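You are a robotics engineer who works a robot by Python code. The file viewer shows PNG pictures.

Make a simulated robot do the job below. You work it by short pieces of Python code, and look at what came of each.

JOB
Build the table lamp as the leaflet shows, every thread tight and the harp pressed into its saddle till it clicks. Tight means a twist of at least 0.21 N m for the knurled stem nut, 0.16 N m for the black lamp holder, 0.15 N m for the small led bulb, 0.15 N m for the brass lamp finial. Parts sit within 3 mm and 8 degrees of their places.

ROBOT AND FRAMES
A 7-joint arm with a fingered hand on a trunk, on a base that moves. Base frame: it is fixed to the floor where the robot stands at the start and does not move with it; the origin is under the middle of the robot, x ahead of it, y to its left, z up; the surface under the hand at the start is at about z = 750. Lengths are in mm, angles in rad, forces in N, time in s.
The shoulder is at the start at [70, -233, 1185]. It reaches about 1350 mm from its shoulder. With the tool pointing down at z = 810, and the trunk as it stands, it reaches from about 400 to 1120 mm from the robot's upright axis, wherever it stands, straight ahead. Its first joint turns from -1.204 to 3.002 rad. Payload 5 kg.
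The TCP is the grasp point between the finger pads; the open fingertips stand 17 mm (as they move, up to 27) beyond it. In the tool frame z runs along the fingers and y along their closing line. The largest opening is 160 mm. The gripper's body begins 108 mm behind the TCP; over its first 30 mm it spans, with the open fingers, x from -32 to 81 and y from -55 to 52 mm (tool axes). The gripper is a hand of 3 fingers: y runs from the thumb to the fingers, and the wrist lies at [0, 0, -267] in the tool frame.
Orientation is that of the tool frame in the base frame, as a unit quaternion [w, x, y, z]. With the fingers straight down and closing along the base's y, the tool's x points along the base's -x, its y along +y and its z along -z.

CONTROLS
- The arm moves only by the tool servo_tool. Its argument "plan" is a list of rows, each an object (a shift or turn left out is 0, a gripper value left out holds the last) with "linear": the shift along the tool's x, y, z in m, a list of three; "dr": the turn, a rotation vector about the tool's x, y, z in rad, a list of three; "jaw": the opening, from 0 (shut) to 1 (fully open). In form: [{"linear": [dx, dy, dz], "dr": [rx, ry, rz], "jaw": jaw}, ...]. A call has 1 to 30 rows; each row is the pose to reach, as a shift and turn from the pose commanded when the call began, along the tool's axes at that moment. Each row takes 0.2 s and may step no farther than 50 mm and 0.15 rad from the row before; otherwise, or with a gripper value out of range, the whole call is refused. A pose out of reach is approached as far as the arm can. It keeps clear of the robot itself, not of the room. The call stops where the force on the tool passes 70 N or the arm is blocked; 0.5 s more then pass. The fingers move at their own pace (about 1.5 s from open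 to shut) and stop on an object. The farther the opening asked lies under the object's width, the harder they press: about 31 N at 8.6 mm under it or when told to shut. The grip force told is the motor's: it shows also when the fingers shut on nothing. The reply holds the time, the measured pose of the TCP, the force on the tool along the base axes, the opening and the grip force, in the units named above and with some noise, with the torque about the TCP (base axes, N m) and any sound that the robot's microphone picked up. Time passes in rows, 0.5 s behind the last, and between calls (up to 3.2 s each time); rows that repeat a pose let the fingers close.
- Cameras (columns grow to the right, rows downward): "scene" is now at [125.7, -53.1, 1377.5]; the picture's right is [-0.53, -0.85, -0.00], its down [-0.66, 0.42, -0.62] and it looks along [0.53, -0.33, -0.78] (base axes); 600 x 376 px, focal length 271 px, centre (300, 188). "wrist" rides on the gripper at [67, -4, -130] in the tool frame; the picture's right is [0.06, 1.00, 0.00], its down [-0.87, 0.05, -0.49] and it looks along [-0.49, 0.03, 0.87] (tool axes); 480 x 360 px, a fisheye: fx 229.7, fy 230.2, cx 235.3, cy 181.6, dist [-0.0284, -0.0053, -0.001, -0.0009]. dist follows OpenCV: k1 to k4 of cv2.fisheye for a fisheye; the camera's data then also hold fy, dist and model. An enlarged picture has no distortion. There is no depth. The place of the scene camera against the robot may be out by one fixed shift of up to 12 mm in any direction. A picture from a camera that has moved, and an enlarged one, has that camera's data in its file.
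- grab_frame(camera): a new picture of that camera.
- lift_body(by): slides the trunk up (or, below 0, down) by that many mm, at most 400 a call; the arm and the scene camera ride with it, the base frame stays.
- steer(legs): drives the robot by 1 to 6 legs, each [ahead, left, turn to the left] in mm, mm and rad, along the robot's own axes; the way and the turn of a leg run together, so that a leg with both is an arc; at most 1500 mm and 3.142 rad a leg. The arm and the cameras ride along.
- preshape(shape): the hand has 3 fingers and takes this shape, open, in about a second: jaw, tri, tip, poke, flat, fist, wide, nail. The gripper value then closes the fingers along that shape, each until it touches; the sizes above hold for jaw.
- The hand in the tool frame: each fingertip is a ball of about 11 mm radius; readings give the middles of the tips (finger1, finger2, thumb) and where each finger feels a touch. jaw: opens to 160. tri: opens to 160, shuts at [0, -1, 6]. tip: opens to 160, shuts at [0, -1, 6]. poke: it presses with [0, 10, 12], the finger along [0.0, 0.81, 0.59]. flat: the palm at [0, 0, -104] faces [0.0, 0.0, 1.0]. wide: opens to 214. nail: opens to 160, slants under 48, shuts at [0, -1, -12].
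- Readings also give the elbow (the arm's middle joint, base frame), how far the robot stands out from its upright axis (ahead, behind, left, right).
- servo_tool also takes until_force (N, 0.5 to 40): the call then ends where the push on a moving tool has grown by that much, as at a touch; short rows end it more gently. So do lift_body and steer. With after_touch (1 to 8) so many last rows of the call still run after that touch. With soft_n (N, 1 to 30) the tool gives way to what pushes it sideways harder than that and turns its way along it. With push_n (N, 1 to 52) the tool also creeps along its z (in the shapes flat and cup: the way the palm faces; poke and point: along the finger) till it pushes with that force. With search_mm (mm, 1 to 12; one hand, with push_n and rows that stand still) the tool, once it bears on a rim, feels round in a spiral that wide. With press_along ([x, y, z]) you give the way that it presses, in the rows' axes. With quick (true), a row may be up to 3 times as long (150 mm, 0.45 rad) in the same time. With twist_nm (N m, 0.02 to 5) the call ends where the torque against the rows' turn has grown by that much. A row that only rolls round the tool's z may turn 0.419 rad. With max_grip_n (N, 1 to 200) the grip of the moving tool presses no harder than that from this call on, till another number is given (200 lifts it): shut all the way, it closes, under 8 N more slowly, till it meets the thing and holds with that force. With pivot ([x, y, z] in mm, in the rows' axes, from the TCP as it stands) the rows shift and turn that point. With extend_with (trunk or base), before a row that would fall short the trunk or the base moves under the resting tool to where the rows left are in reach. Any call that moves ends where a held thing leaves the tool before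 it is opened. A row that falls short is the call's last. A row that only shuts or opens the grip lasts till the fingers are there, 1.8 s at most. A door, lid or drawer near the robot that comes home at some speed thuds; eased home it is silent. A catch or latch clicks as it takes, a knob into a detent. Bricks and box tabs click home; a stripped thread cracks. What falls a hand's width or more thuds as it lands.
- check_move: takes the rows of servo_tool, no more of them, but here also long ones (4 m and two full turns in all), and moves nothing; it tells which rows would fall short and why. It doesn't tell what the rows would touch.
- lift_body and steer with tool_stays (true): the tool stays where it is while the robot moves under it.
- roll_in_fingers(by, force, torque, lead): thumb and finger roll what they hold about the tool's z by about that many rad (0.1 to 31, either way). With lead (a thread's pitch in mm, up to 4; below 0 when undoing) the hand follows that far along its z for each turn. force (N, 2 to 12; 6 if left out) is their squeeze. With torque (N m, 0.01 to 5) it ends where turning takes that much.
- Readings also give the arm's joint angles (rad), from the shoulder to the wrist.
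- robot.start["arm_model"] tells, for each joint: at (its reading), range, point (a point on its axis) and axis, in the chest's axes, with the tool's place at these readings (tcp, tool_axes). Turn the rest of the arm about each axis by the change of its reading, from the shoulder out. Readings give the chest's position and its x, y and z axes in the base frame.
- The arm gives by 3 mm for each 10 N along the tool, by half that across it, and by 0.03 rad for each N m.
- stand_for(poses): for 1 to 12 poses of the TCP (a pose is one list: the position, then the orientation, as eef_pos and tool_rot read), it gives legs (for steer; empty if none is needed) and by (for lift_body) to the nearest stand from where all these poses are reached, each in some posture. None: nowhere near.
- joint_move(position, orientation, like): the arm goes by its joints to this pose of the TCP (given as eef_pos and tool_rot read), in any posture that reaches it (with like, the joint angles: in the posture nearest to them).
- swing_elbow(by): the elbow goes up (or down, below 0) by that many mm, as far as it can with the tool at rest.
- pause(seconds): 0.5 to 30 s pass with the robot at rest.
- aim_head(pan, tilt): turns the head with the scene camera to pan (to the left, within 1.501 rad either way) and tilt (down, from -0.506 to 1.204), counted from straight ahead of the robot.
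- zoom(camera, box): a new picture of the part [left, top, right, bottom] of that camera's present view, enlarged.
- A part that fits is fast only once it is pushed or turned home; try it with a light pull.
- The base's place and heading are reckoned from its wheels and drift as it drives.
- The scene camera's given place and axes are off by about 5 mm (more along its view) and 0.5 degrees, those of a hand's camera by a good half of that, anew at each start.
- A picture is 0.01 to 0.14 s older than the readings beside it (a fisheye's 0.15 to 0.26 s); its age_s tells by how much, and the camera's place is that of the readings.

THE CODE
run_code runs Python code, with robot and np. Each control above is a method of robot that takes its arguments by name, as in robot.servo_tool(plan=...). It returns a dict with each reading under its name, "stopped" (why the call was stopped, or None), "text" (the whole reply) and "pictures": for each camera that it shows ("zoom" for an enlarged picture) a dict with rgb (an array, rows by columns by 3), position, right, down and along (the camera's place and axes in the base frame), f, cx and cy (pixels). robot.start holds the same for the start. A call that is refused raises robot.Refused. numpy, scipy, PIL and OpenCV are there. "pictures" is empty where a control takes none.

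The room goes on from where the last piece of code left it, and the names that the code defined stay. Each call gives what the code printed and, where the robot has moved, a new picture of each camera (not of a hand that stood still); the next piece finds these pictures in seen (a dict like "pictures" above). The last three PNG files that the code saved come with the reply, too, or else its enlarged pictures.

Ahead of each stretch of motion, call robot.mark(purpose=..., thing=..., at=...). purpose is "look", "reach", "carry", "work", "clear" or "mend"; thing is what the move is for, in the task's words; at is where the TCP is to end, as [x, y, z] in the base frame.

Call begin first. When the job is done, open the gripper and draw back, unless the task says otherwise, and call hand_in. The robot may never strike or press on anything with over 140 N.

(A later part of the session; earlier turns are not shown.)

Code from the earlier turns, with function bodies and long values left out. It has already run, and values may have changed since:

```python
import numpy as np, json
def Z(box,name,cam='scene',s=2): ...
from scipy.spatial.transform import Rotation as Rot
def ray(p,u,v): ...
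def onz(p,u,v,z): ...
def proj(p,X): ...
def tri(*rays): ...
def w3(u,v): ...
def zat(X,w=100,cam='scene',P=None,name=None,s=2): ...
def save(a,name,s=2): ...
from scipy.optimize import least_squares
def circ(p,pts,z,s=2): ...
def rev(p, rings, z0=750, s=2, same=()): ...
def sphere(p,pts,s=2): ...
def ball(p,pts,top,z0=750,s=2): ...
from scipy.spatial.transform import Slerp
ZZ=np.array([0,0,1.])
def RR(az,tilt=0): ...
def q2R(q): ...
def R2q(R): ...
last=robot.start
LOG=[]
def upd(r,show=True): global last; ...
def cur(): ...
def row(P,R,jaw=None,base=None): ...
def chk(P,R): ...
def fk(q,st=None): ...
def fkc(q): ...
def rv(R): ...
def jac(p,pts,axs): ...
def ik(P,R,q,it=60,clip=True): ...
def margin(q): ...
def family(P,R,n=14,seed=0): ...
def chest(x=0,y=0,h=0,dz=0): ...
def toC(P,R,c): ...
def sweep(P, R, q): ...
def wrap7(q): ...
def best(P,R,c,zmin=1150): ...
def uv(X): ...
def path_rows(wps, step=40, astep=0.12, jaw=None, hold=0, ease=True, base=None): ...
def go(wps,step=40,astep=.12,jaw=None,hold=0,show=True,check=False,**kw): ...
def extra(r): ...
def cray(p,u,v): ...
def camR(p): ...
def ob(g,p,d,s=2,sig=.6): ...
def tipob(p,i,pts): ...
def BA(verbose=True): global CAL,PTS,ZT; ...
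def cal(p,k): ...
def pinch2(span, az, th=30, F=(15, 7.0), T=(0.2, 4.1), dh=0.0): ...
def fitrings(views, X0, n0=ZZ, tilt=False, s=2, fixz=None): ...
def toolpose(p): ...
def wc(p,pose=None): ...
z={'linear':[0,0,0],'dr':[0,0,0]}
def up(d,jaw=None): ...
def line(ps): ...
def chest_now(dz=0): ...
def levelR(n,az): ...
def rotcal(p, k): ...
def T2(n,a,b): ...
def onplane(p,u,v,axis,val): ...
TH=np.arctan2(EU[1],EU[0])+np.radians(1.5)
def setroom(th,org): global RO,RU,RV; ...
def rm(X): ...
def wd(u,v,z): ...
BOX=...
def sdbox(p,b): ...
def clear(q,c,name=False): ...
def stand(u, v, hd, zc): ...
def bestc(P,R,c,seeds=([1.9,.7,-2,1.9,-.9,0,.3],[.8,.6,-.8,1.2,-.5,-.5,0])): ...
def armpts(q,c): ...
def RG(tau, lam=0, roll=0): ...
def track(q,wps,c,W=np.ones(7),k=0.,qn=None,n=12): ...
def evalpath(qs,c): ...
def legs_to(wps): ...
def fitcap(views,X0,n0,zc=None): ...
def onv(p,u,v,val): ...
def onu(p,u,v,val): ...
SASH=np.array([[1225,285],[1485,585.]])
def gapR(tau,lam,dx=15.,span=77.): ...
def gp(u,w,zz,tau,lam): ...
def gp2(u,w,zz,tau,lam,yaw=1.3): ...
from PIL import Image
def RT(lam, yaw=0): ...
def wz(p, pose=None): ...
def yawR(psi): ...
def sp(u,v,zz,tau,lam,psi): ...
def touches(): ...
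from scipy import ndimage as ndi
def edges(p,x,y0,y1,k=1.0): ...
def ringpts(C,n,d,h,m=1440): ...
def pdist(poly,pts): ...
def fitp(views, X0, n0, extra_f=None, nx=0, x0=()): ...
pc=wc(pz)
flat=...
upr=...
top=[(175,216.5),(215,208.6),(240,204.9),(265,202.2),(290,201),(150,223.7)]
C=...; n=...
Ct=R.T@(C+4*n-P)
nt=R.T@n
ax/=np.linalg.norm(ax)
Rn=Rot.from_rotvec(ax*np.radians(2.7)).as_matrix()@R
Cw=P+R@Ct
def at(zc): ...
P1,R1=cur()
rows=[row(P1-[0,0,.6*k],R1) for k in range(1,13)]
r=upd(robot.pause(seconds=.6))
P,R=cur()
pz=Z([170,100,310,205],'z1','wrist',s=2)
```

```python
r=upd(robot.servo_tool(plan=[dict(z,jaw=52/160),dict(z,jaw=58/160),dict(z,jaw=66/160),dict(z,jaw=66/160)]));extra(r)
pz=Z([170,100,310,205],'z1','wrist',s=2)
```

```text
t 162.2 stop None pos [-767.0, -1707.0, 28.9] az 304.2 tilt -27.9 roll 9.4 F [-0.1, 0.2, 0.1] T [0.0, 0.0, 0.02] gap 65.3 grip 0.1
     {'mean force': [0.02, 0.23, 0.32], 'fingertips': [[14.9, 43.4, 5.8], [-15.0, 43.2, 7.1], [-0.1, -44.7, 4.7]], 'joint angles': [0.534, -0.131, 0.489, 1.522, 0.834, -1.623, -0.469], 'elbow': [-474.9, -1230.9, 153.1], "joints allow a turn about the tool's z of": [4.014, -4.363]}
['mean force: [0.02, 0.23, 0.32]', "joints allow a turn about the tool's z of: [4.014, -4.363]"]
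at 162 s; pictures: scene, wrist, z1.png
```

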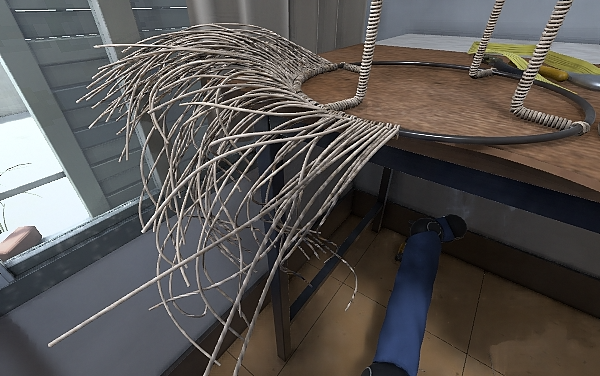

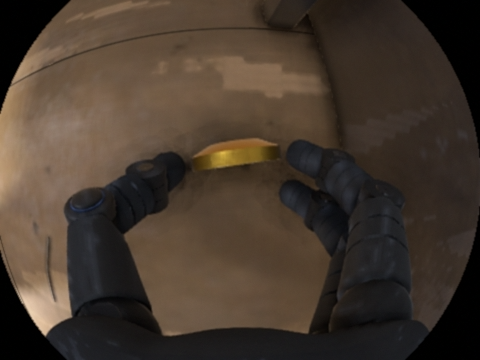

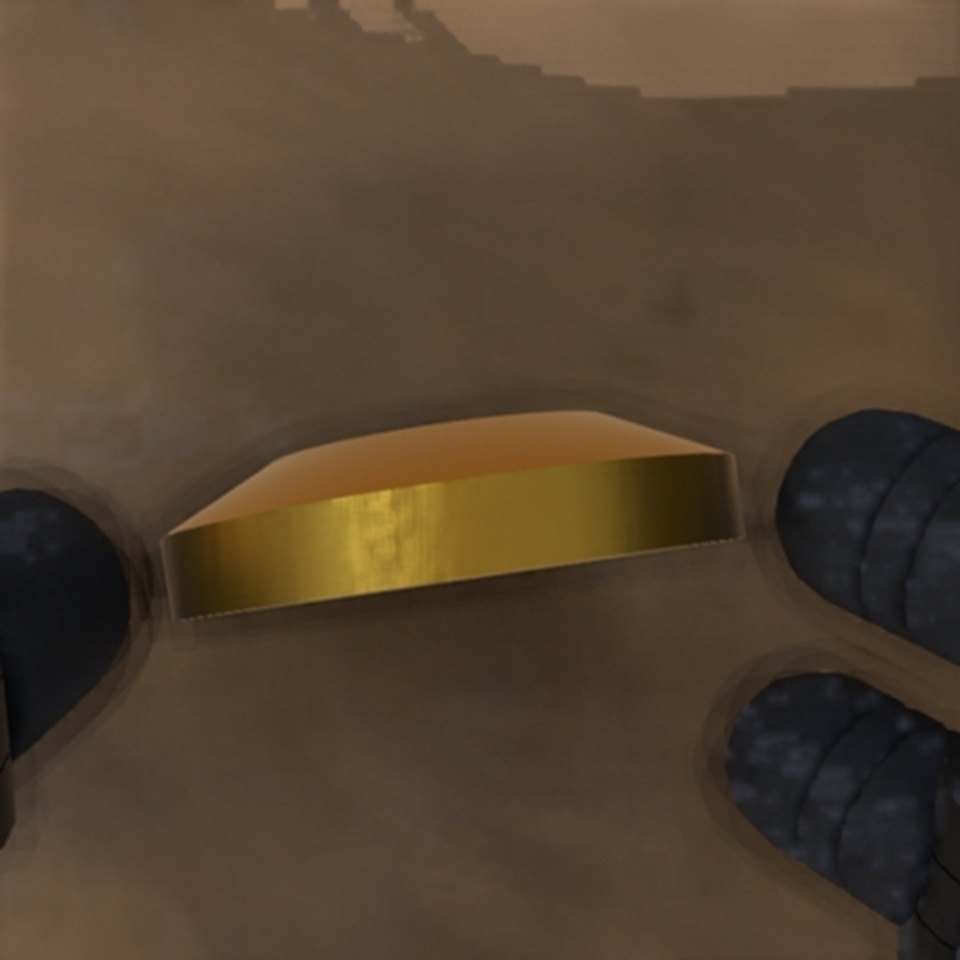

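```python
def top_edge(p,x,y0,y1):
    return [(float(a),float(b)) for a,b in edges(p,x,y0,y1)]
for x in (100,125,150,215,240,265,290,315,340,360):print(x,top_edge(pz,x,195,315))
P,R=cur();pc=wc(pz)
flat=[(88,309.5),(372,269.5),(125,304.5),(215,291.2),(315,277)]
upr=[(81.5,269),(367.5,227),(125,255.5),(340,226.5),(215,240.2)]
top=[(215,211.5),(240,208),(265,205.6),(290,205),(150,225.5)]
C,n,xx,e=fitp([(pc,[(58.1,0,flat),(58.1,8,upr),(34.9,13.9,top)])],P+R@np.array([6.6,2,4]),R@nt)
print('tool',(R.T@(C-P)).round(1),(R.T@n).round(3),e,'elev',np.degrees(np.arcsin(n[2])).round(2),'room',rm(C).round(1),'psi',np.degrees(np.arctan2(-n@RU,n@RV)))
CF=C.copy();NF=n*[1,1,0];NF/=np.linalg.norm(NF);psi=np.degrees(np.arctan2(-NF@RU,NF@RV))
c=chest_now();q0=np.array(last['joint angles'])
def tg(l2,rr,off=7.):
    R2=RT(l2,psi);return CF+NF*off-R2[:,2]*(rr+5),R2
for l2 in (30,36,42):
  for lm in (28,34,40):
    P2,R2=tg(l2,17.5)
    Rm=Slerp([0,1],Rot.from_matrix([R,R2]))(.5).as_matrix()
    zt=Rm[:,2];want=-np.cos(np.radians(lm))*ZZ+np.sin(np.radians(lm))*(np.cos(.3)*RU+np.sin(.3)*RV);Rm=Rot.from_rotvec(np.cross(zt,want)).as_matrix()@Rm
    w=[(P+[0,0,45],R),(CF+NF*7-Rm[:,2]*62,Rm),tg(l2,50),(P2,R2)]
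    qq=track(q0,w,c);print(l2,lm,evalpath(qq,c),qq[-1].round(2),robot.check_move(plan=path_rows(w,30,.12))['text'][:200])
```

```text
100 [(237.2, 3.0), (254.8, 31.1), (262.4, 33.4), (307.1, 19.5)]
125 [(219.4, 3.1), (221.9, 3.1), (238.0, 33.5), (242.1, 4.9), (245.6, 3.4), (256.5, 8.1), (303.0, 14.7), (305.3, 17.2)]
150 [(225.0, 35.9), (233.3, 3.0), (252.1, 7.1), (301.4, 33.8)]
215 [(212.0, 34.3), (241.1, 24.7), (243.9, 4.2), (291.7, 45.7)]
240 [(208.6, 29.3), (237.7, 6.9), (288.3, 40.1)]
265 [(206.0, 33.1), (234.3, 4.6), (284.7, 42.6), (287.8, 5.6)]
290 [(204.9, 33.9), (207.9, 4.6), (231.2, 4.5), (281.0, 34.8)]
315 [(210.6, 29.4), (214.1, 5.3), (217.6, 3.4), (228.7, 24.4), (275.4, 14.5), (277.9, 16.3)]
340 [(218.4, 30.3), (221.6, 5.2), (226.8, 41.5), (272.0, 26.5)]
360 [(223.9, 21.5), (226.7, 33.9), (269.2, 23.5)]
tool [6.1 0.9 3.6] [ 0.88 -0.19  0.43] 0.62 elev -0.03 room [2385.   307.5   28.7] psi 0.06253822676481204
30 28 (-0.2, (35, 'tray'), (35, 'tray')) [ 0.5   0.18 -0.28  1.47  1.49 -1.47  0.92] every row is in reach
fingertips at the last pose, as now bent (base frame): [[-794.0, -1691.0, 52.0], [-777.0, -1673.0, 36.0], [-722.0, -1743.0, 45.0]]
30 34 (-0.1, (46, 'self'), (46, 'self')) [ 0.54 -0.17  0.21  1.49  1.42 -1.08  0.53] every row is in reach
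fingertips at the last pose, as now bent (base frame): [[-794.0, -1691.0, 52.0], [-777.0, -1673.0, 36.0], [-722.0, -1743.0, 45.0]]
30 40 (-0.02, (2, 'self'), (2, 'self')) [ 0.67 -0.4   0.58  1.52  1.26 -0.82  0.33] every row is in reach
fingertips at the last pose, as now bent (base frame): [[-794.0, -1691.0, 52.0], [-777.0, -1673.0, 36.0], [-722.0, -1743.0, 45.0]]
36 28 (-0.08, (50, 'floor'), (50, 'floor')) [ 0.42  0.05 -0.12  1.55  1.3  -1.24  0.96] every row is in reach
fingertips at the last pose, as now bent (base frame): [[-793.0, -1690.0, 52.0], [-776.0, -1673.0, 34.0], [-721.0, -1742.0, 44.0]]
36 34 (0.12, (33, 'self'), (33, 'self')) [ 0.48 -0.24  0.25  1.56  1.22 -0.97  0.65] every row is in reach
fingertips at the last pose, as now bent (base frame): [[-793.0, -1690.0, 52.0], [-776.0, -1673.0, 34.0], [-721.0, -1742.0, 44.0]]
36 40 (-0.07, (2, 'self'), (2, 'self')) [ 0.61 -0.45  0.59  1.58  1.09 -0.77  0.43] every row is in reach
fingertips at the last pose, as now bent (base frame): [[-793.0, -1690.0, 52.0], [-776.0, -1673.0, 34.0], [-721.0, -1742.0, 44.0]]
42 28 (0.04, (18, 'self'), (18, 'self')) [ 0.37 -0.09  0.03  1.6   1.13 -1.02  0.95] every row is in reach
fingertips at the last pose, as now bent (base frame): [[-791.0, -1688.0, 52.0], [-776.0, -1673.0, 31.0], [-720.0, -1741.0, 43.0]]
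42 34 (0.09, (-8, 'self'), (-8, 'self')) [ 0.42 -0.3   0.29  1.61  1.04 -0.86  0.74] every row is in reach
fingertips at the last pose, as now bent (base frame): [[-791.0, -1688.0, 52.0], [-776.0, -1673.0, 31.0], [-720.0, -1741.0, 43.0]]
42 40 (-0.13, (1, 'self'), (1, 'self')) [ 0.55 -0.49  0.61  1.63  0.91 -0.7   0.53] every row is in reach
fingertips at the last pose, as now bent (base frame): [[-791.0, -1688.0, 52.0], [-776.0, -1673.0, 31.0], [-720.0, -1741.0, 43.0]]
at 162 s; pictures: scene, wrist
```

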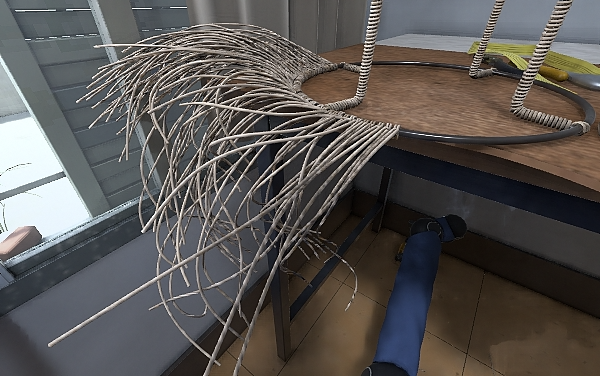

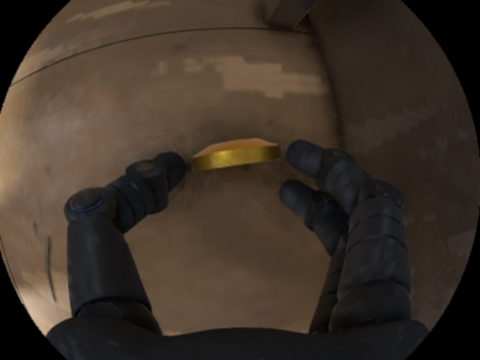

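```python
l2,lm=36,34
P2,R2=tg(l2,18)
Rm=Slerp([0,1],Rot.from_matrix([R,R2]))(.5).as_matrix()
zt=Rm[:,2];want=-np.cos(np.radians(lm))*ZZ+np.sin(np.radians(lm))*(np.cos(.3)*RU+np.sin(.3)*RV);Rm=Rot.from_rotvec(np.cross(zt,want)).as_matrix()@Rm
w=[(P+[0,0,46],R),(CF+NF*7-Rm[:,2]*68,Rm),tg(l2,54),(P2,R2)]
rows=path_rows(w,18,.12)
for i,rw in enumerate(rows):
    if i>=len(rows)*.45:rw['jaw']=36/160
print(len(rows))
robot.mark(purpose='mend',thing='brass base cap',at=[float(v) for v in P2])
r=upd(robot.servo_tool(plan=rows));extra(r)
P,R=cur();print(R.T@(CF-P),R.T@NF)
pz=Z([170,110,310,215],'z1','wrist',s=2)
```

```text
18
t 166.2 stop None pos [-751.1, -1706.0, 48.3] az 225.3 tilt -35.9 roll 0.2 F [-0.2, 0.2, -0.2] T [-0.02, -0.01, 0.0] gap 35.2 grip 0.0
     {'fingertips': [[14.4, 28.0, 6.4], [-15.2, 27.4, 6.1], [-0.7, -30.5, 4.7]], 'joint angles': [0.422, 0.267, -0.384, 1.578, 1.206, -1.436, 1.325], 'elbow': [-656.3, -1146.3, 133.9], "joints allow a turn about the tool's z of": [1.571, -6.283]}
["joints allow a turn about the tool's z of: [1.571, -6.283]"]
[ 0.    3.73 24.22] [-0.   -1.   -0.01]
at 166 s; pictures: scene, wrist, z1.png
```

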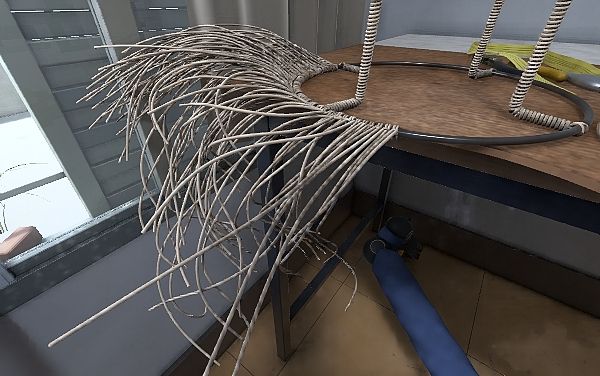

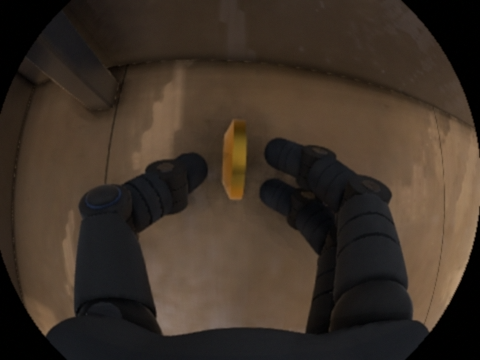

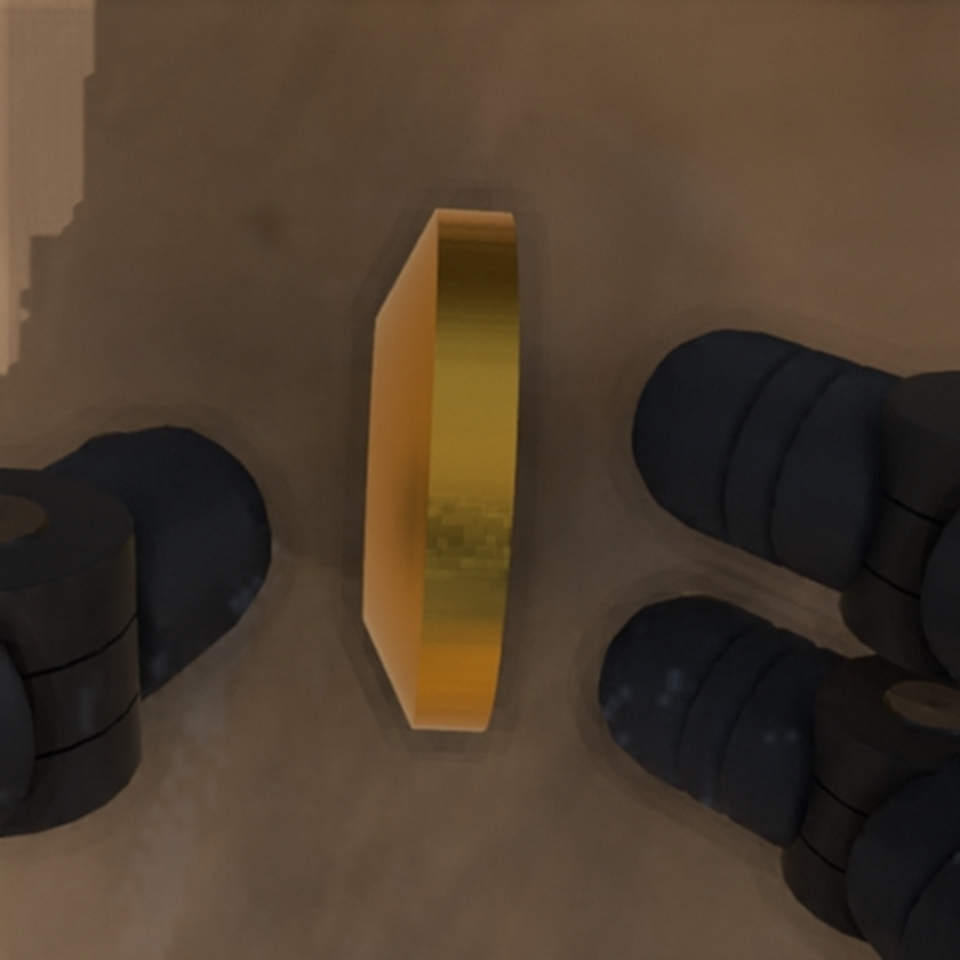

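```python
from PIL import ImageDraw
P,R=cur();pc=wc(pz)
h2=lambda L:[(a/2,b/2) for a,b in L]
flat=h2([(513,213),(519,300),(519,400),(516,500),(507,620),(496,700),(486,731)])
upr=h2([(437,209),(437,300),(434,400),(429,500),(423,620),(414,728)])
top=h2([(376,319),(370,450),(363,615)])
C,n,xx,e=fitp([(pc,[(58.1,0,flat),(58.1,8,upr),(34.9,13.9,top)])],CF,NF)
print('tool',(R.T@(C-P)).round(1),(R.T@n).round(3),e,'room',rm(C).round(1))
def overlay(p,name,rings=(),balls=(),pts=(),s=2,gamma=.7):
    im=Image.fromarray(np.clip((p['rgb']/255.)**gamma*255,0,255).astype('uint8'));im=im.resize((im.width*s,im.height*s),Image.LANCZOS);d=ImageDraw.Draw(im)
    for C_,n_,dd,hh in rings:
        q=np.array(proj(p,ringpts(np.array(C_,float),np.array(n_,float),dd,hh,120)))*s+(s-1)/2;d.line([tuple(v) for v in q],fill=(0,255,0))
    for X,rad in balls:
        v=X-p['position'];D=np.linalg.norm(v);v=v/D
        q=np.array(proj(p,ringpts(X-v*rad*rad/D,v,2*rad*np.sqrt(1-(rad/D)**2),0,90)))*s+(s-1)/2;d.line([tuple(v) for v in q],fill=(255,0,0))
    for X in pts:
        u,v=np.array(proj(p,np.array(X,float))[0])*s+(s-1)/2;d.line([(u-6,v),(u+6,v)],fill=(0,255,255));d.line([(u,v-6),(u,v+6)],fill=(0,255,255))
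    im.save(name+'.png')
tips=[np.array(t) for t in ([15,28,6],[-15,27.6,6],[0,-30.3,4.8])]
overlay(pc,'o1',rings=[(C,n,58.1,0),(C,n,58.1,8)],balls=[(P+R@t,10.5) for t in tips],gamma=.5)
```

```text
tool [ 2.1  5.1 21.5] [-0.01 -1.   -0.02] 0.57 room [2385.1  306.2   32.2]
at 166 s; pictures: o1.png
```

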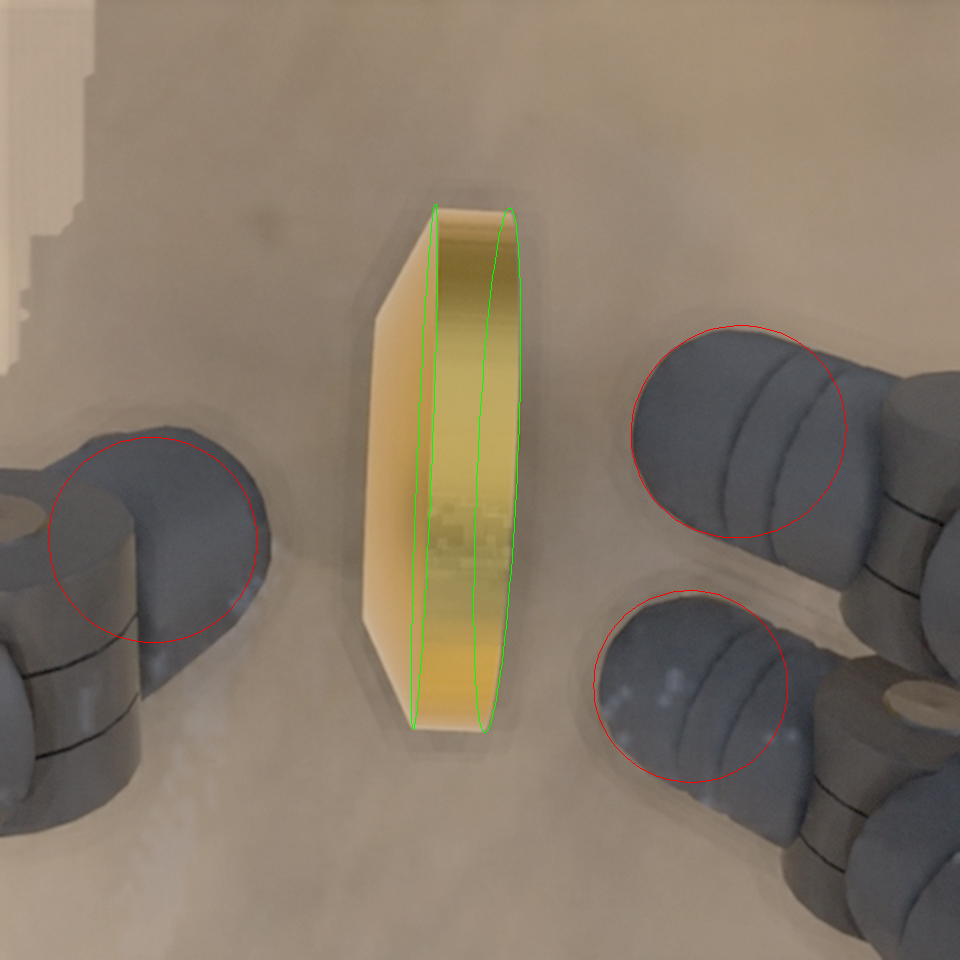

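```python
P,R=cur()
d=dict(linear=[0,-.0012,0],dr=[0,0,0])
r=upd(robot.servo_tool(plan=[dict(d,jaw=22/160),dict(d,jaw=0),dict(d,jaw=0),dict(d,jaw=0),dict(d,jaw=0),dict(d,jaw=0)],max_grip_n=7));extra(r)
if last['gripper_force']>3 and last['finger_gap']>5:
    r=go([(cur()[0]+[0,0,12],cur()[1])],step=6);extra(r)
pz=Z([170,110,310,215],'z1','wrist',s=2);pzA=pz;tA=last['clock']
```

```text
t 168.4 stop None pos [-750.5, -1708.4, 47.8] az 225.4 tilt -36.0 roll 0.1 F [-1.0, 0.1, -0.4] T [-0.01, -0.01, 0.02] gap 9.4 grip 7.4
     {'mean force': [-0.24, -0.14, -0.1], 'fingertips': [[14.8, 15.2, 7.0], [-14.8, 16.4, 5.8], [-0.5, -16.3, 5.0]], 'touch': [[14.6, 6.1, 6.4], [-16.0, 6.8, 6.3], [-0.5, -7.0, 6.0]], 'joint angles': [0.422, 0.264, -0.382, 1.576, 1.203, -1.431, 1.323], 'elbow': [-654.3, -1149.8, 130.7], "joints allow a turn about the tool's z of": [1.745, -6.283]}
['mean force: [-0.24, -0.14, -0.1]', 'touch: [[14.6, 6.1, 6.4], [-16.0, 6.8, 6.3], [-0.5, -7.0, 6.0]]', "joints allow a turn about the tool's z of: [1.745, -6.283]"]
t 169.7 stop None pos [-750.8, -1709.5, 59.8] az 225.4 tilt -36.0 roll 0.1 F [1.1, 0.1, 0.1] T [0.0, 0.0, -0.01] gap 9.4 grip 7.4
     {'fingertips': [[14.8, 15.2, 7.0], [-14.8, 16.4, 5.8], [-0.5, -16.3, 5.0]], 'touch': [[14.5, 6.1, 7.3], [-15.7, 7.0, 6.3], [-0.4, -7.2, 5.8]], 'joint angles': [0.447, 0.298, -0.433, 1.583, 1.248, -1.475, 1.321], 'elbow': [-671.1, -1155.7, 146.0], "joints allow a turn about the tool's z of": [2.094, -6.283]}
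['touch: [[14.5, 6.1, 7.3], [-15.7, 7.0, 6.3], [-0.4, -7.2, 5.8]]', "joints allow a turn about the tool's z of: [2.094, -6.283]"]
at 170 s; pictures: scene, wrist, z1.png
```

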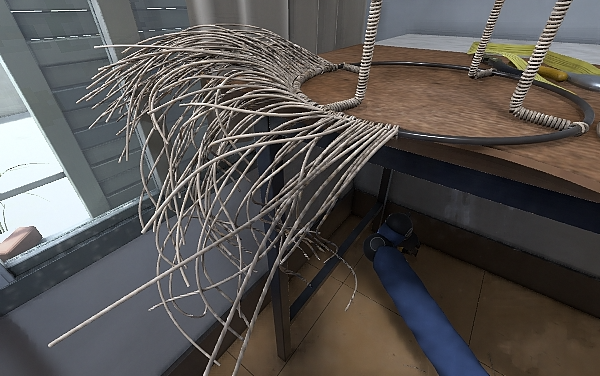

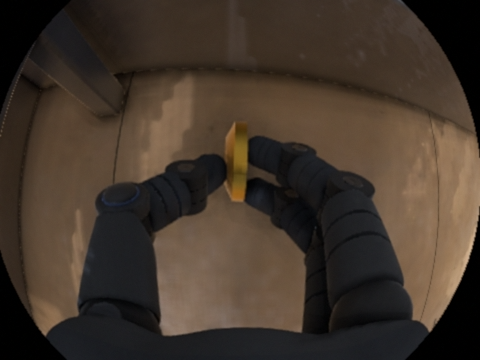

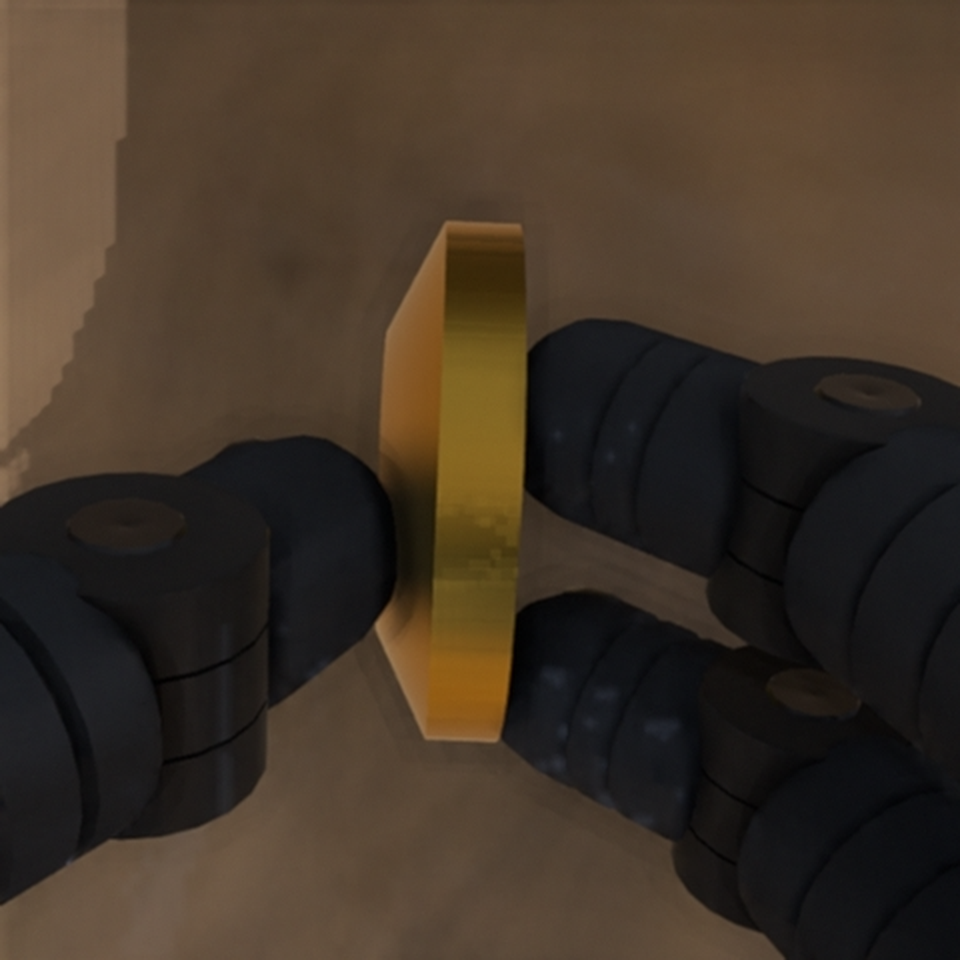

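```python
for L in LOG:
    if 70<L['clock']<146 and 'robot x, y, heading' in L:
        x,y,h=L['robot x, y, heading'];R_=q2R(L['tool_rot'])
        print(L['clock'],rm([x,y,0])[:2].round(),round(np.degrees((h-TH+np.pi)%(2*np.pi)-np.pi),1),'cz',L['chest position'][2],'tcp',rm(L['eef_pos']).round(),'el',rm(L['elbow']).round(),np.round(L['joint angles'],2))
print('now',rm(last['eef_pos']),rm(last['elbow']),last['joint angles'])
```

```text
70.3 [ 515. -472.] 109.9 cz 1332.1 tcp [ 29.  88. 798.] el [ 548.  207. 1290.] [ 1.52  0.13 -1.98  1.49 -0.72  0.28 -0.36]
73.9 [ 515. -472.] 109.9 cz 1328.5 tcp [ 456.  190. 1063.] el [1043.  121. 1414.] [ 1.88  1.03 -1.86  2.15 -0.96  0.34 -0.06]
85.7 [ 515. -472.] 109.9 cz 1328.2 tcp [ 458.  190. 1064.] el [1043.  121. 1414.] [ 1.88  1.04 -1.86  2.15 -0.96  0.34 -0.06]
88.5 [ 515. -472.] 110.0 cz 1330.3 tcp [ 278.  131. 1190.] el [ 763.  165. 1598.] [ 2.13  0.46 -1.78  2.06 -1.23  0.34  0.7 ]
90.2 [ 515. -472.] 109.9 cz 1330.3 tcp [ 279.  131. 1190.] el [ 764.  166. 1600.] [ 2.13  0.46 -1.78  2.06 -1.23  0.34  0.7 ]
94.2 [ 518. -473.] 30.0 cz 1329.0 tcp [1073. -133. 1190.] el [1188. -607. 1598.] [ 2.13  0.46 -1.78  2.06 -1.23  0.34  0.7 ]
100.6 [ 518. -473.] 30.0 cz 1327.6 tcp [1416.  -90.  968.] el [1193. -629. 1068.] [ 0.98  0.5  -0.83  1.69 -1.34 -1.03  2.46]
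101.8 [ 518. -473.] 30.0 cz 1327.6 tcp [1454.  -28. 1026.] el [1187. -650. 1060.] [ 0.95  0.52 -0.81  1.68 -0.83 -0.94  2.16]
104.2 [ 518. -473.] 30.0 cz 1328.3 tcp [1452.  -29. 1026.] el [ 989. -469.  880.] [ 0.58  0.01 -0.1   1.7  -0.55 -1.25  1.12]
109.4 [ 518. -473.] 30.0 cz 949.9 tcp [1453.  -28.  646.] el [ 989. -466.  502.] [ 0.59  0.01 -0.1   1.7  -0.53 -1.25  1.1 ]
114.0 [ 518. -473.] 30.0 cz 614.8 tcp [1452.  -28.  311.] el [ 992. -471.  167.] [ 0.58  0.01 -0.1   1.7  -0.53 -1.25  1.1 ]
115.3 [ 518. -473.] 30.0 cz 614.8 tcp [1452.  -28.  311.] el [ 992. -471.  167.] [ 0.58  0.01 -0.1   1.7  -0.53 -1.25  1.1 ]
120.2 [1245.  -34.] 26.8 cz 614.6 tcp [2209.  353.  312.] el [1721.  -61.  169.] [ 0.58  0.01 -0.1   1.7  -0.53 -1.25  1.1 ]
122.2 [1250.  -34.] 26.9 cz 614.6 tcp [2210.  352.  310.] el [1723.  -63.  168.] [ 0.58  0.01 -0.1   1.7  -0.53 -1.25  1.1 ]
124.1 [1250.  -34.] 26.9 cz 614.6 tcp [2210.  352.  310.] el [1723.  -63.  168.] [ 0.58  0.01 -0.1   1.7  -0.53 -1.25  1.1 ]
126.1 [1250.  -34.] 26.9 cz 615.2 tcp [2120.  315.  256.] el [1687.  -54.  145.] [ 0.52 -0.03 -0.15  1.81 -0.58 -1.62  1.07]
128.1 [1444.   88.] 25.2 cz 614.7 tcp [2327.  409.  257.] el [1882.   54.  149.] [ 0.52 -0.03 -0.15  1.81 -0.58 -1.62  1.07]
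137.6 [1447.   85.] 25.1 cz 614.5 tcp [2366.  551.  187.] el [1909.  229.  272.] [ 0.8  -0.3  -0.06  1.19  0.89 -1.64 -0.06]
140.2 [1429.   89.] 36.7 cz 614.6 tcp [2369.  548.  187.] el [1927.  231.  239.] [ 0.77 -0.09  0.02  1.31  0.95 -1.74 -0.08]
144.9 [1429.   89.] 36.6 cz 614.6 tcp [2381.  557.   82.] el [1904.  266.  252.] [ 0.79 -0.18  0.24  1.11  0.85 -1.56 -0.13]
now [2373.09  314.03   59.8 ] [1922.54  -17.71  146.  ] [0.447, 0.298, -0.433, 1.583, 1.248, -1.475, 1.321]
at 170 s; pictures: none, as the robot has not moved
```

```python
q0=np.array(last['joint angles'])
BOX['dresser']=([-500,-1600,0],[1400,-1040,1500])
def handpts(q,c):
    p,R_,_,_=fkc(q);p=c[1]@p+c[0];R_=c[1]@R_
    return np.array([np.r_[p+R_@np.array(t),r_] for t,r_ in [([0,0,24],32),([0,0,-60],55),([0,0,-120],58),([67,0,-130],28),([0,0,-190],48)]])
def clear2(q,c):
    a=clear(q,c,True);H=handpts(q,c);Pq=rm(H[:,:3]);ds={k:(sdbox(Pq,b)-H[:,3]).min() for k,b in BOX.items()}
    d=SASH[1]-SASH[0];t=np.clip((Pq[:,:2]-SASH[0])@d/(d@d),0,1);dd=np.linalg.norm(Pq[:,:2]-SASH[0]-t[:,None]*d,axis=1)
    ds['sash']=(np.hypot(dd,np.maximum(480-Pq[:,2],0))-H[:,3]-30).min();ds.pop('floor')
    k=min(ds,key=ds.get);return min(a,(round(ds[k]),'h-'+k))
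def basepath(wps,q,cz,n=8):
    out=[]
    for a,b in zip(wps[:-1],wps[1:]):
        for s in np.linspace(0,1,n):
            x=np.array(a)+(np.array(b)-np.array(a))*s;out.append((clear2(q,stand(*x,cz)),tuple(x.round())))
    return sorted(out)
_cl=clear
for w in ([(1428,89,36.7),(1255,-35,42),(1010,-295,50),(700,-470,48)],[(1428,89,36.7),(1255,-35,40),(1010,-295,52),(600,-560,50)]):
    o=basepath(w,q0,700);print([x for x in o if x[0][1] not in('self','floor')][:4],o[0])
LAMP=np.array([483,-280,0.]);print(rm(LAMP))
def RH(az):  # level hand, thumb up, pointing at room azimuth az
    zt=np.cos(np.radians(az))*RU+np.sin(np.radians(az))*RV;yt=-ZZ;return np.stack([np.cross(yt,zt),yt,zt],1)
res=[]
for cz in (1230,1330,1430):
 for (bu,bv,hd) in [(420,-680,90),(520,-680,90),(420,-600,90),(520,-600,90),(520,-640,105),(620,-640,100)]:
  for az in (90,105,120):
    c0=stand(bu,bv,hd,cz)
    # arm as now, carried to this stand
    R_=RH(az);T=LAMP-R_[:,2]*24
    qq=track(q0,[(T+[0,0,1060]-R_[:,2]*150,R_)],c0,n=20)
    q2=track(qq[-1],[(T+[0,0,1060],R_),(T+[0,0,826],R_)],c0,n=6)
    res.append((round(min(margin(q) for q in q2),2),round(min(margin(q) for q in qq),2),min(clear(q,c0,True) for q in q2),cz,bu,bv,hd,az,q2[6].round(2),q2[-1].round(2)))
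res.sort(key=lambda r:-min(r[0],r[1]+.1))
for r in res[:14]:print(r)
```

```text
[((-44, 'bin'), (np.float64(921.0), np.float64(-345.0), np.float64(49.0))), ((-36, 'bin'), (np.float64(966.0), np.float64(-320.0), np.float64(50.0))), ((-26, 'bin'), (np.float64(1010.0), np.float64(-295.0), np.float64(50.0))), ((-26, 'bin'), (np.float64(1010.0), np.float64(-295.0), np.float64(50.0)))] ((-44, 'bin'), (np.float64(921.0), np.float64(-345.0), np.float64(49.0)))
[((-26, 'bin'), (np.float64(951.0), np.float64(-333.0), np.float64(52.0))), ((-25, 'bin'), (np.float64(893.0), np.float64(-371.0), np.float64(51.0))), ((-12, 'bin'), (np.float64(1010.0), np.float64(-295.0), np.float64(52.0))), ((-12, 'bin'), (np.float64(1010.0), np.float64(-295.0), np.float64(52.0)))] ((-26, 'bin'), (np.float64(951.0), np.float64(-333.0), np.float64(52.0)))
[488.83 190.33   0.  ]
(np.float64(0.09), np.float64(0.07), (-106, 'self'), 1230, 520, -680, 90, 90, array([ 0.25, -0.24, -0.51,  2.1 ,  0.73, -0.67,  2.55]), array([ 0.06, -0.08, -0.52,  1.86,  0.56, -0.31,  2.92]))
(np.float64(0.08), np.float64(0.08), (-185, 'self'), 1330, 520, -640, 105, 90, array([-0.02, -0.28, -0.19,  2.22,  0.5 , -0.5 ,  2.59]), array([-0.16, -0.17, -0.15,  1.88,  0.38, -0.1 ,  2.9 ]))
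(np.float64(0.06), np.float64(0.15), (-149, 'self'), 1330, 620, -640, 100, 90, array([ 0.09, -0.23, -0.52,  2.05,  0.79, -0.41,  2.57]), array([-0.02, -0.12, -0.5 ,  1.73,  0.68, -0.08,  2.94]))
(np.float64(0.02), np.float64(0.03), (-213, 'self'), 1430, 620, -640, 100, 90, array([-0.07, -0.38, -0.31,  1.95,  0.46, -0.21,  2.62]), array([-0.1 , -0.29, -0.23,  1.55,  0.37,  0.16,  2.88]))
(np.float64(0.01), np.float64(0.05), (-218, 'self'), 1330, 520, -600, 90, 90, array([-0.11, -0.39, -0.4 ,  2.17,  0.4 , -0.46,  2.53]), array([-0.2 , -0.25, -0.33,  1.84,  0.28, -0.07,  2.82]))
(np.float64(-0.04), np.float64(-0.04), (-37, 'self'), 1230, 520, -640, 105, 90, array([ 0.25,  0.02, -0.5 ,  2.29,  1.08, -0.71,  2.46]), array([ 0.03,  0.21, -0.57,  2.02,  0.91, -0.38,  2.99]))
(np.float64(-0.06), np.float64(-0.06), (-212, 'self'), 1430, 520, -640, 105, 90, array([-0.12, -0.41, -0.01,  2.1 ,  0.21, -0.31,  2.67]), array([-0.16, -0.32,  0.07,  1.7 ,  0.13,  0.11,  2.85]))
(np.float64(-0.08), np.float64(-0.08), (-194, 'self'), 1230, 420, -600, 90, 90, array([ 0.03, -0.41, -0.24,  2.34,  0.35, -0.77,  2.49]), array([-0.19, -0.22, -0.2 ,  2.08,  0.17, -0.32,  2.84]))
(np.float64(-0.14), np.float64(-0.12), (-161, 'self'), 1330, 520, -680, 90, 90, array([ 0.  , -0.54, -0.2 ,  2.03,  0.23, -0.45,  2.51]), array([-0.09, -0.41, -0.12,  1.71,  0.09, -0.06,  2.73]))
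(np.float64(-0.16), np.float64(-0.12), (-209, 'self'), 1430, 520, -600, 90, 90, array([-0.24, -0.56, -0.17,  2.05,  0.04, -0.28,  2.55]), array([-0.23, -0.43, -0.05,  1.65, -0.05,  0.12,  2.71]))
(np.float64(-0.25), np.float64(-0.24), (-142, 'self'), 1430, 520, -680, 90, 90, array([-0.08, -0.64, -0.02,  1.92, -0.03, -0.29,  2.52]), array([-0.07, -0.5 ,  0.1 ,  1.52, -0.13,  0.11,  2.64]))
(np.float64(-0.3), np.float64(-0.34), (34, 'ours'), 1230, 620, -640, 100, 90, array([ 0.63,  0.14, -1.05,  2.09,  1.6 , -0.75,  2.52]), array([ 0.49,  0.28, -1.24,  1.82,  1.44, -0.57,  3.09]))
(np.float64(-0.31), np.float64(-0.31), (-128, 'self'), 1230, 420, -680, 90, 90, array([ 0.15, -0.66,  0.04,  2.19,  0.07, -0.74,  2.44]), array([-0.05, -0.52,  0.12,  1.94, -0.16, -0.33,  2.68]))
(np.float64(-0.32), np.float64(-0.43), (3, 'ours'), 1430, 520, -640, 105, 120, array([ 1.82, -0.34,  2.85,  2.12, -0.03, -1.87,  0.4 ]), array([ 1.43, -0.21,  2.89,  1.72, -0.05, -1.86,  0.28]))
at 170 s; pictures: none, as the robot has not moved
```

```python
import time
t0=time.time();res=[]
seed=np.array([0.6,0.1,-1.0,2.0,1.2,-.7,2.5])
for cz in (1230,1380):
 for (bu,bv,hd) in [(520,-700,90),(520,-700,70),(380,-700,70),(380,-700,90),(520,-560,90),(520,-473,90),(380,-560,70),(660,-700,90)]:
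  for az in (90,112,135):
    c0=stand(bu,bv,hd,cz)
    R_=RH(az);T=LAMP-R_[:,2]*24
    Pc,Rc=toC(T+[0,0,940],R_,c0);b=[]
    for q in sweep(Pc,Rc,seed)[::2]:
        q=wrap7(q)
        if margin(q)<0.05 or clear(q,c0)<10:continue
        qa=track(q,[(T+[0,0,1060],R_)],c0,n=2);qb=track(q,[(T+[0,0,826],R_)],c0,n=2)
        cl=min(clear(x,c0,True) for x in (qa[-1],q,qb[-1]))
        if cl[0]>10:b.append((round(min(margin(x) for x in qa+qb),2),cl,cz,bu,bv,hd,az,q.round(2),rm(c0[1]@fkc(q)[2][3]+c0[0]).round()))
    if b:res.append(max(b,key=lambda r:r[0]))
res.sort(key=lambda r:-r[0])
for r in res[:20]:print(r)
print(time.time()-t0)
```

```text
(np.float64(0.5), (17, 'ours'), 1380, 380, -700, 90, 112, array([ 0.4 ,  0.73, -0.97,  1.85,  0.44, -0.27, -2.44]), array([ 958., -441.,  986.]))
(np.float64(0.47), (17, 'ours'), 1230, 380, -700, 70, 112, array([ 0.6 ,  0.39, -0.95,  1.88,  0.05, -0.44, -2.46]), array([ 903., -479.,  809.]))
(np.float64(0.47), (17, 'ours'), 1380, 380, -700, 70, 112, array([ 0.54,  0.4 , -1.09,  1.69,  0.21, -0.21, -2.51]), array([ 892., -505.,  938.]))
(np.float64(0.39), (17, 'ours'), 1380, 520, -700, 90, 112, array([ 0.44,  0.51, -1.04,  1.8 ,  0.52, -0.37, -2.61]), array([ 994., -399.,  934.]))
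(np.float64(0.39), (17, 'ours'), 1380, 380, -560, 70, 112, array([ 0.44,  0.56, -1.19,  1.96,  0.37, -0.27, -2.58]), array([ 946., -457.,  942.]))
(np.float64(0.38), (17, 'ours'), 1380, 520, -700, 70, 112, array([ 0.54,  0.21, -1.18,  1.64,  0.33, -0.3 , -2.63]), array([ 941., -463.,  913.]))
(np.float64(0.37), (17, 'ours'), 1230, 520, -700, 90, 112, array([ 0.51,  0.52, -0.93,  2.01,  0.4 , -0.62, -2.61]), array([1003., -366.,  808.]))
(np.float64(0.36), (17, 'ours'), 1230, 380, -700, 90, 112, array([ 0.47,  0.78, -0.85,  2.05,  0.29, -0.5 , -2.38]), array([ 982., -418.,  872.]))
(np.float64(0.34), (17, 'ours'), 1230, 520, -700, 70, 112, array([ 0.6 ,  0.2 , -1.06,  1.83,  0.21, -0.54, -2.63]), array([ 944., -431.,  783.]))
(np.float64(0.24), (17, 'ours'), 1230, 380, -560, 70, 112, array([ 0.53,  0.57, -1.09,  2.16,  0.25, -0.53, -2.51]), array([ 968., -421.,  820.]))
(np.float64(0.2), (17, 'ours'), 1380, 660, -700, 90, 112, array([ 0.48,  0.28, -1.11,  1.69,  0.61, -0.41, -2.75]), array([1013., -365.,  903.]))
(np.float64(0.17), (17, 'ours'), 1230, 660, -700, 90, 112, array([ 0.55,  0.27, -1.02,  1.89,  0.55, -0.65, -2.82]), array([1009., -328.,  775.]))
(np.float64(0.15), (17, 'ours'), 1380, 520, -560, 90, 112, array([ 0.31,  0.59, -1.16,  2.04,  0.73, -0.39, -2.79]), array([1031., -328.,  925.]))
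(np.float64(0.14), (17, 'ours'), 1230, 520, -560, 90, 112, array([ 0.64,  0.66, -1.38,  2.25,  0.92, -0.7 , -2.81]), array([1063., -207.,  864.]))
(np.float64(0.09), (34, 'ours'), 1380, 380, -700, 70, 90, array([ 0.46,  0.22, -1.14,  1.68,  0.7 , -0.43, -2.83]), array([ 791., -498.,  893.]))
(np.float64(0.08), (14, 'self'), 1230, 660, -700, 90, 90, array([ 0.27, -0.22, -0.73,  1.78,  0.84, -0.4 ,  2.76]), array([ 740., -461.,  716.]))
(np.float64(0.08), (34, 'ours'), 1380, 380, -700, 90, 90, array([ 0.42,  0.52, -1.08,  1.83,  0.96, -0.52, -2.8 ]), array([ 861., -412.,  931.]))
(np.float64(0.07), (34, 'ours'), 1230, 380, -700, 90, 90, array([ 0.88,  0.65, -1.52,  2.02,  1.27, -0.88, -2.81]), array([ 919., -270.,  936.]))
(np.float64(0.05), (34, 'ours'), 1230, 380, -700, 70, 90, array([ 0.61,  0.24, -1.15,  1.87,  0.74, -0.7 , -2.88]), array([ 824., -438.,  788.]))
(np.float64(0.04), (34, 'ours'), 1230, 520, -560, 90, 90, array([ 0.18,  0.13, -0.93,  2.19,  1.1 , -0.52,  2.72]), array([ 790., -366.,  685.]))
1.3920044898986816
at 170 s; pictures: none, as the robot has not moved
```

```python
for w in ([(1428,89,36.7),(1255,-35,43),(1010,-280,61),(700,-470,62)],[(1428,89,36.7),(1255,-35,45),(1010,-280,64),(700,-480,68),(450,-640,62)]):
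  for cz in (700,860):
    o=basepath(w,q0,cz);d={}
    for x in o:d.setdefault(x[0][1],(x[0][0],tuple(float(v) for v in x[1])))
    print(cz,d)
print(robot.start['arm_model'])
print(last['stands out'])
```

```text
700 {'tray': (5, (1428.0, 89.0, 37.0)), 'bin': (51, (1045.0, -245.0, 58.0)), 'h-bar': (83, (1329.0, 18.0, 40.0)), 'fleg': (90, (1220.0, -70.0, 46.0)), 'floor': (160, (700.0, -470.0, 62.0))}
860 {'tray': (-52, (1428.0, 89.0, 37.0)), 'bin': (58, (921.0, -334.0, 61.0)), 'straw': (65, (1150.0, -140.0, 51.0)), 'h-fleg': (69, (1045.0, -245.0, 58.0)), 'sash': (123, (744.0, -443.0, 62.0))}
700 {'tray': (5, (1428.0, 89.0, 37.0)), 'h-fleg': (32, (1080.0, -210.0, 59.0)), 'h-bar': (52, (1150.0, -140.0, 53.0)), 'bin': (75, (966.0, -309.0, 65.0)), 'sash': (116, (744.0, -451.0, 67.0)), 'floor': (160, (450.0, -640.0, 62.0))}
860 {'tray': (-52, (1428.0, 89.0, 37.0)), 'h-fleg': (32, (1080.0, -210.0, 59.0)), 'straw': (37, (1150.0, -140.0, 53.0)), 'sash': (60, (789.0, -423.0, 67.0)), 'h-sash': (74, (700.0, -480.0, 68.0)), 'bin': (84, (966.0, -309.0, 65.0)), 'self': (181, (450.0, -640.0, 62.0))}
{'at': [0.02321, 2.18114, -0.03194, 2.07014, -1.24669, 0.52098, 0.5695], 'range': [[-1.15192, 2.96706], [-0.40143, 2.56563], [-2.56563, 2.56563], [0.03491, 2.51327], [-1.46608, 1.46608], [-2.00713, 2.00713], [-3.00197, 3.00197]], 'point': [[67.5, -138.5, 1.5], [67.5, -226.5, 2.0], [65.0, -364.0, 99.3], [97.0, -685.5, 326.4], [489.8, -553.9, 227.9], [515.4, -594.2, 146.7], [515.5, -594.8, 91.7]], 'axis': [[0.0, -1.0, 0.0057], [-0.9997, -0.0001, -0.0254], [-0.0146, -0.8162, 0.5777], [0.0111, 0.5775, 0.8163], [0.466, -0.7253, 0.5068], [0.8422, 0.5391, -0.0029], [0.0032, -0.0104, -0.9999]], 'slides': [False, False, False, False, False, False, False], 'tcp': [516.2, -597.0, -120.1], 'tool_axes':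 [[-1.0, 0.0, -0.0032], [0.0, 0.9999, -0.0104], [0.0032, -0.0104, -0.9999]]}
[928.0, 280.0, 280.0, 475.0]
at 170 s; pictures: none, as the robot has not moved
```

```python
P,R=cur()
Rn=Rot.from_rotvec(np.cross(R[:,2],ZZ)/np.linalg.norm(np.cross(R[:,2],ZZ))*np.radians(7)).as_matrix()@R
wb=[(1255,-35,43),(1010,-280,61),(520,-610,56)]
qn=track(q0,[(P+[0,0,35],Rn)],chest_now())[-1];print(qn.round(2))
o=basepath([(1428,89,36.7)]+wb,qn,615,12);d={}
for x in o:d.setdefault(x[0][1],(x[0][0],tuple(float(v) for v in x[1])))
print(d)
robot.mark(purpose='mend',thing='brass base cap',at=[float(v) for v in wd(1340,-80,95)])
r=go([(P+[0,0,35],Rn)],step=20,check=True)
o=basepath([(1428,89,36.7)]+wb,np.array(last['joint angles']),615,12);d={}
for x in o:d.setdefault(x[0][1],(x[0][0],tuple(float(v) for v in x[1])))
print(d)
assert min(v[0] for k,v in d.items() if k not in('self','floor'))>25
legs=legs_to(wb);print(np.round(legs,2))
r=upd(robot.steer(legs=legs));extra(r)
x,y,h=last['robot x, y, heading'];print(rm([x,y,0]),np.degrees(h-TH))
pz=Z([170,110,310,215],'z1','wrist',s=2)
```

```text
[ 0.44  0.33 -0.48  1.64  1.29 -1.39  1.34]
{'bin': (23, (876.0, -370.0, 60.0)), 'tray': (48, (1428.0, 89.0, 37.0)), 'h-bar': (70, (1397.0, 66.0, 38.0)), 'floor': (77, (520.0, -610.0, 56.0))}
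t 171.3 stop None pos [-750.0, -1709.7, 96.4] az 225.5 tilt -43.1 roll -0.2 F [0.2, 0.2, -0.9] T [0.01, -0.01, 0.02] gap 9.4 grip 7.2
     {'fingertips': [[14.8, 15.2, 7.0], [-14.8, 16.4, 5.8], [-0.5, -16.3, 5.0]], 'touch': [[15.1, 5.9, 7.5], [-14.9, 6.7, 6.5], [0.0, -7.5, 6.0]], 'joint angles': [0.461, 0.412, -0.581, 1.667, 1.215, -1.457, 1.506], 'elbow': [-730.1, -1143.9, 162.3], "joints allow a turn about the tool's z of": [2.094, -6.283]}
{'bin': (-12, (876.0, -370.0, 60.0)), 'tray': (44, (1428.0, 89.0, 37.0)), 'h-bar': (70, (1381.0, 55.0, 38.0)), 'floor': (95, (520.0, -610.0, 56.0))}
Traceback (most recent call last):
  File "code113", line 13, in <module>
    assert min(v[0] for k,v in d.items() if k not in('self','floor'))>25
           ^^^^^^^^^^^^^^^^^^^^^^^^^^^^^^^^^^^^^^^^^^^^^^^^^^^^^^^^^^^^^
AssertionError
at 171 s; pictures: scene, wrist
```

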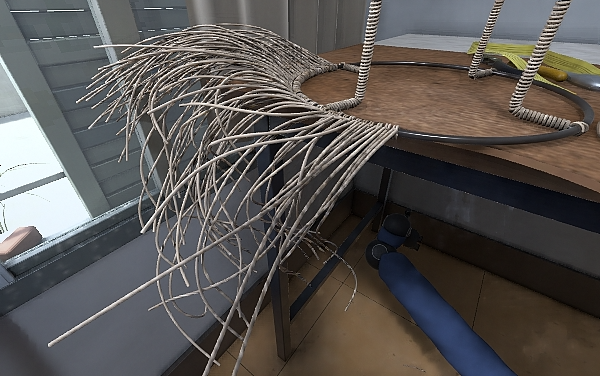

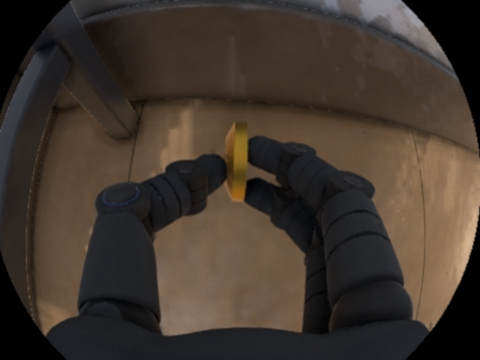

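```python
qq=np.array(last['joint angles']);bestw=None
for h2_ in (60,63,66):
 for v2 in (-280,-250):
  for (u3,v3,h3) in [(760,-380,64),(760,-340,62),(760,-400,68),(720,-380,60)]:
    wb=[(1255,-35,44),(1010,v2,h2_),(u3,v3,h3),(520,-610,56)]
    o=basepath([(1428,89,36.7)]+wb,qq,615,8);d={}
    for x in o:d.setdefault(x[0][1],(x[0][0],tuple(float(v) for v in x[1])))
    m=min(v[0] for k,v in d.items() if k not in('self','floor','tray'))
    if bestw is None or m>bestw[0]:bestw=(m,wb,d)
    if m>40:print(m,wb)
print(bestw)
```

```text
(38, [(1255, -35, 44), (1010, -250, 60), (760, -380, 64), (520, -610, 56)], {'bin': (38, (1045.0, -219.0, 58.0)), 'tray': (44, (1428.0, 89.0, 37.0)), 'h-bar': (66, (1150.0, -127.0, 51.0)), 'floor': (95, (520.0, -610.0, 56.0))})
at 171 s; pictures: none, as the robot has not moved
```

```python
wb=[(1255,-35,44),(1015,-280,62),(760,-390,65),(520,-610,56)]
o=basepath([(1428,89,36.7)]+wb,qq,615,8);d={}
for x in o:d.setdefault(x[0][1],(x[0][0],tuple(float(v) for v in x[1])))
print(d)
# true (round) bin
m=1e9
for a,b in zip(([(1428,89,36.7)]+wb)[:-1],wb):
    for s in np.linspace(0,1,10):
        x=np.array(a)+(np.array(b)-np.array(a))*s;S=armpts(qq,stand(*x,615));Pq=rm(S[:,:3])
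        m=min(m,(np.hypot(np.maximum(np.hypot(Pq[:,0]-1618,Pq[:,1]+522)-155,0),np.maximum(Pq[:,2]-480,0))-S[:,3]).min())
print('round bin',m);assert m>35
legs=legs_to(wb);print(np.round(legs,2))
robot.mark(purpose='mend',thing='brass base cap',at=[float(v) for v in wd(1340,-80,95)])
r=upd(robot.steer(legs=legs));extra(r)
x,y,h=last['robot x, y, heading'];print(rm([x,y,0]),np.degrees(h-TH))
pz=Z([170,110,310,215],'z1','wrist',s=2)
```

```text
{'bin': (22, (1049.0, -245.0, 59.0)), 'tray': (44, (1428.0, 89.0, 37.0)), 'h-bar': (66, (1379.0, 54.0, 39.0)), 'floor': (95, (520.0, -610.0, 56.0))}
round bin 97.18438517622064
[[-212.68   18.17    0.13]
 [-341.5    44.41    0.31]
 [-212.25  179.15    0.05]
 [-309.98  100.66   -0.16]]
t 178.4 stop None pos [-309.8, -688.9, 96.1] az 244.2 tilt -43.0 roll -0.1 F [-0.2, 0.5, -1.1] T [0.05, -0.03, 0.0] gap 9.5 grip 6.9
     {'fingertips': [[15.4, 14.9, 5.8], [-15.2, 14.5, 6.4], [-0.5, -16.3, 5.0]], 'touch': [[14.9, 5.4, 7.3], [-15.0, 6.9, 6.0], [-0.6, -7.4, 5.9]], 'joint angles': [0.461, 0.412, -0.579, 1.667, 1.215, -1.457, 1.504], 'elbow': [-469.6, -144.4, 163.2]}
['touch: [[14.9, 5.4, 7.3], [-15.0, 6.9, 6.0], [-0.6, -7.4, 5.9]]']
[ 511.37 -609.96    0.  ] 55.19875584980589
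at 178 s; pictures: scene, wrist, z1.png
```

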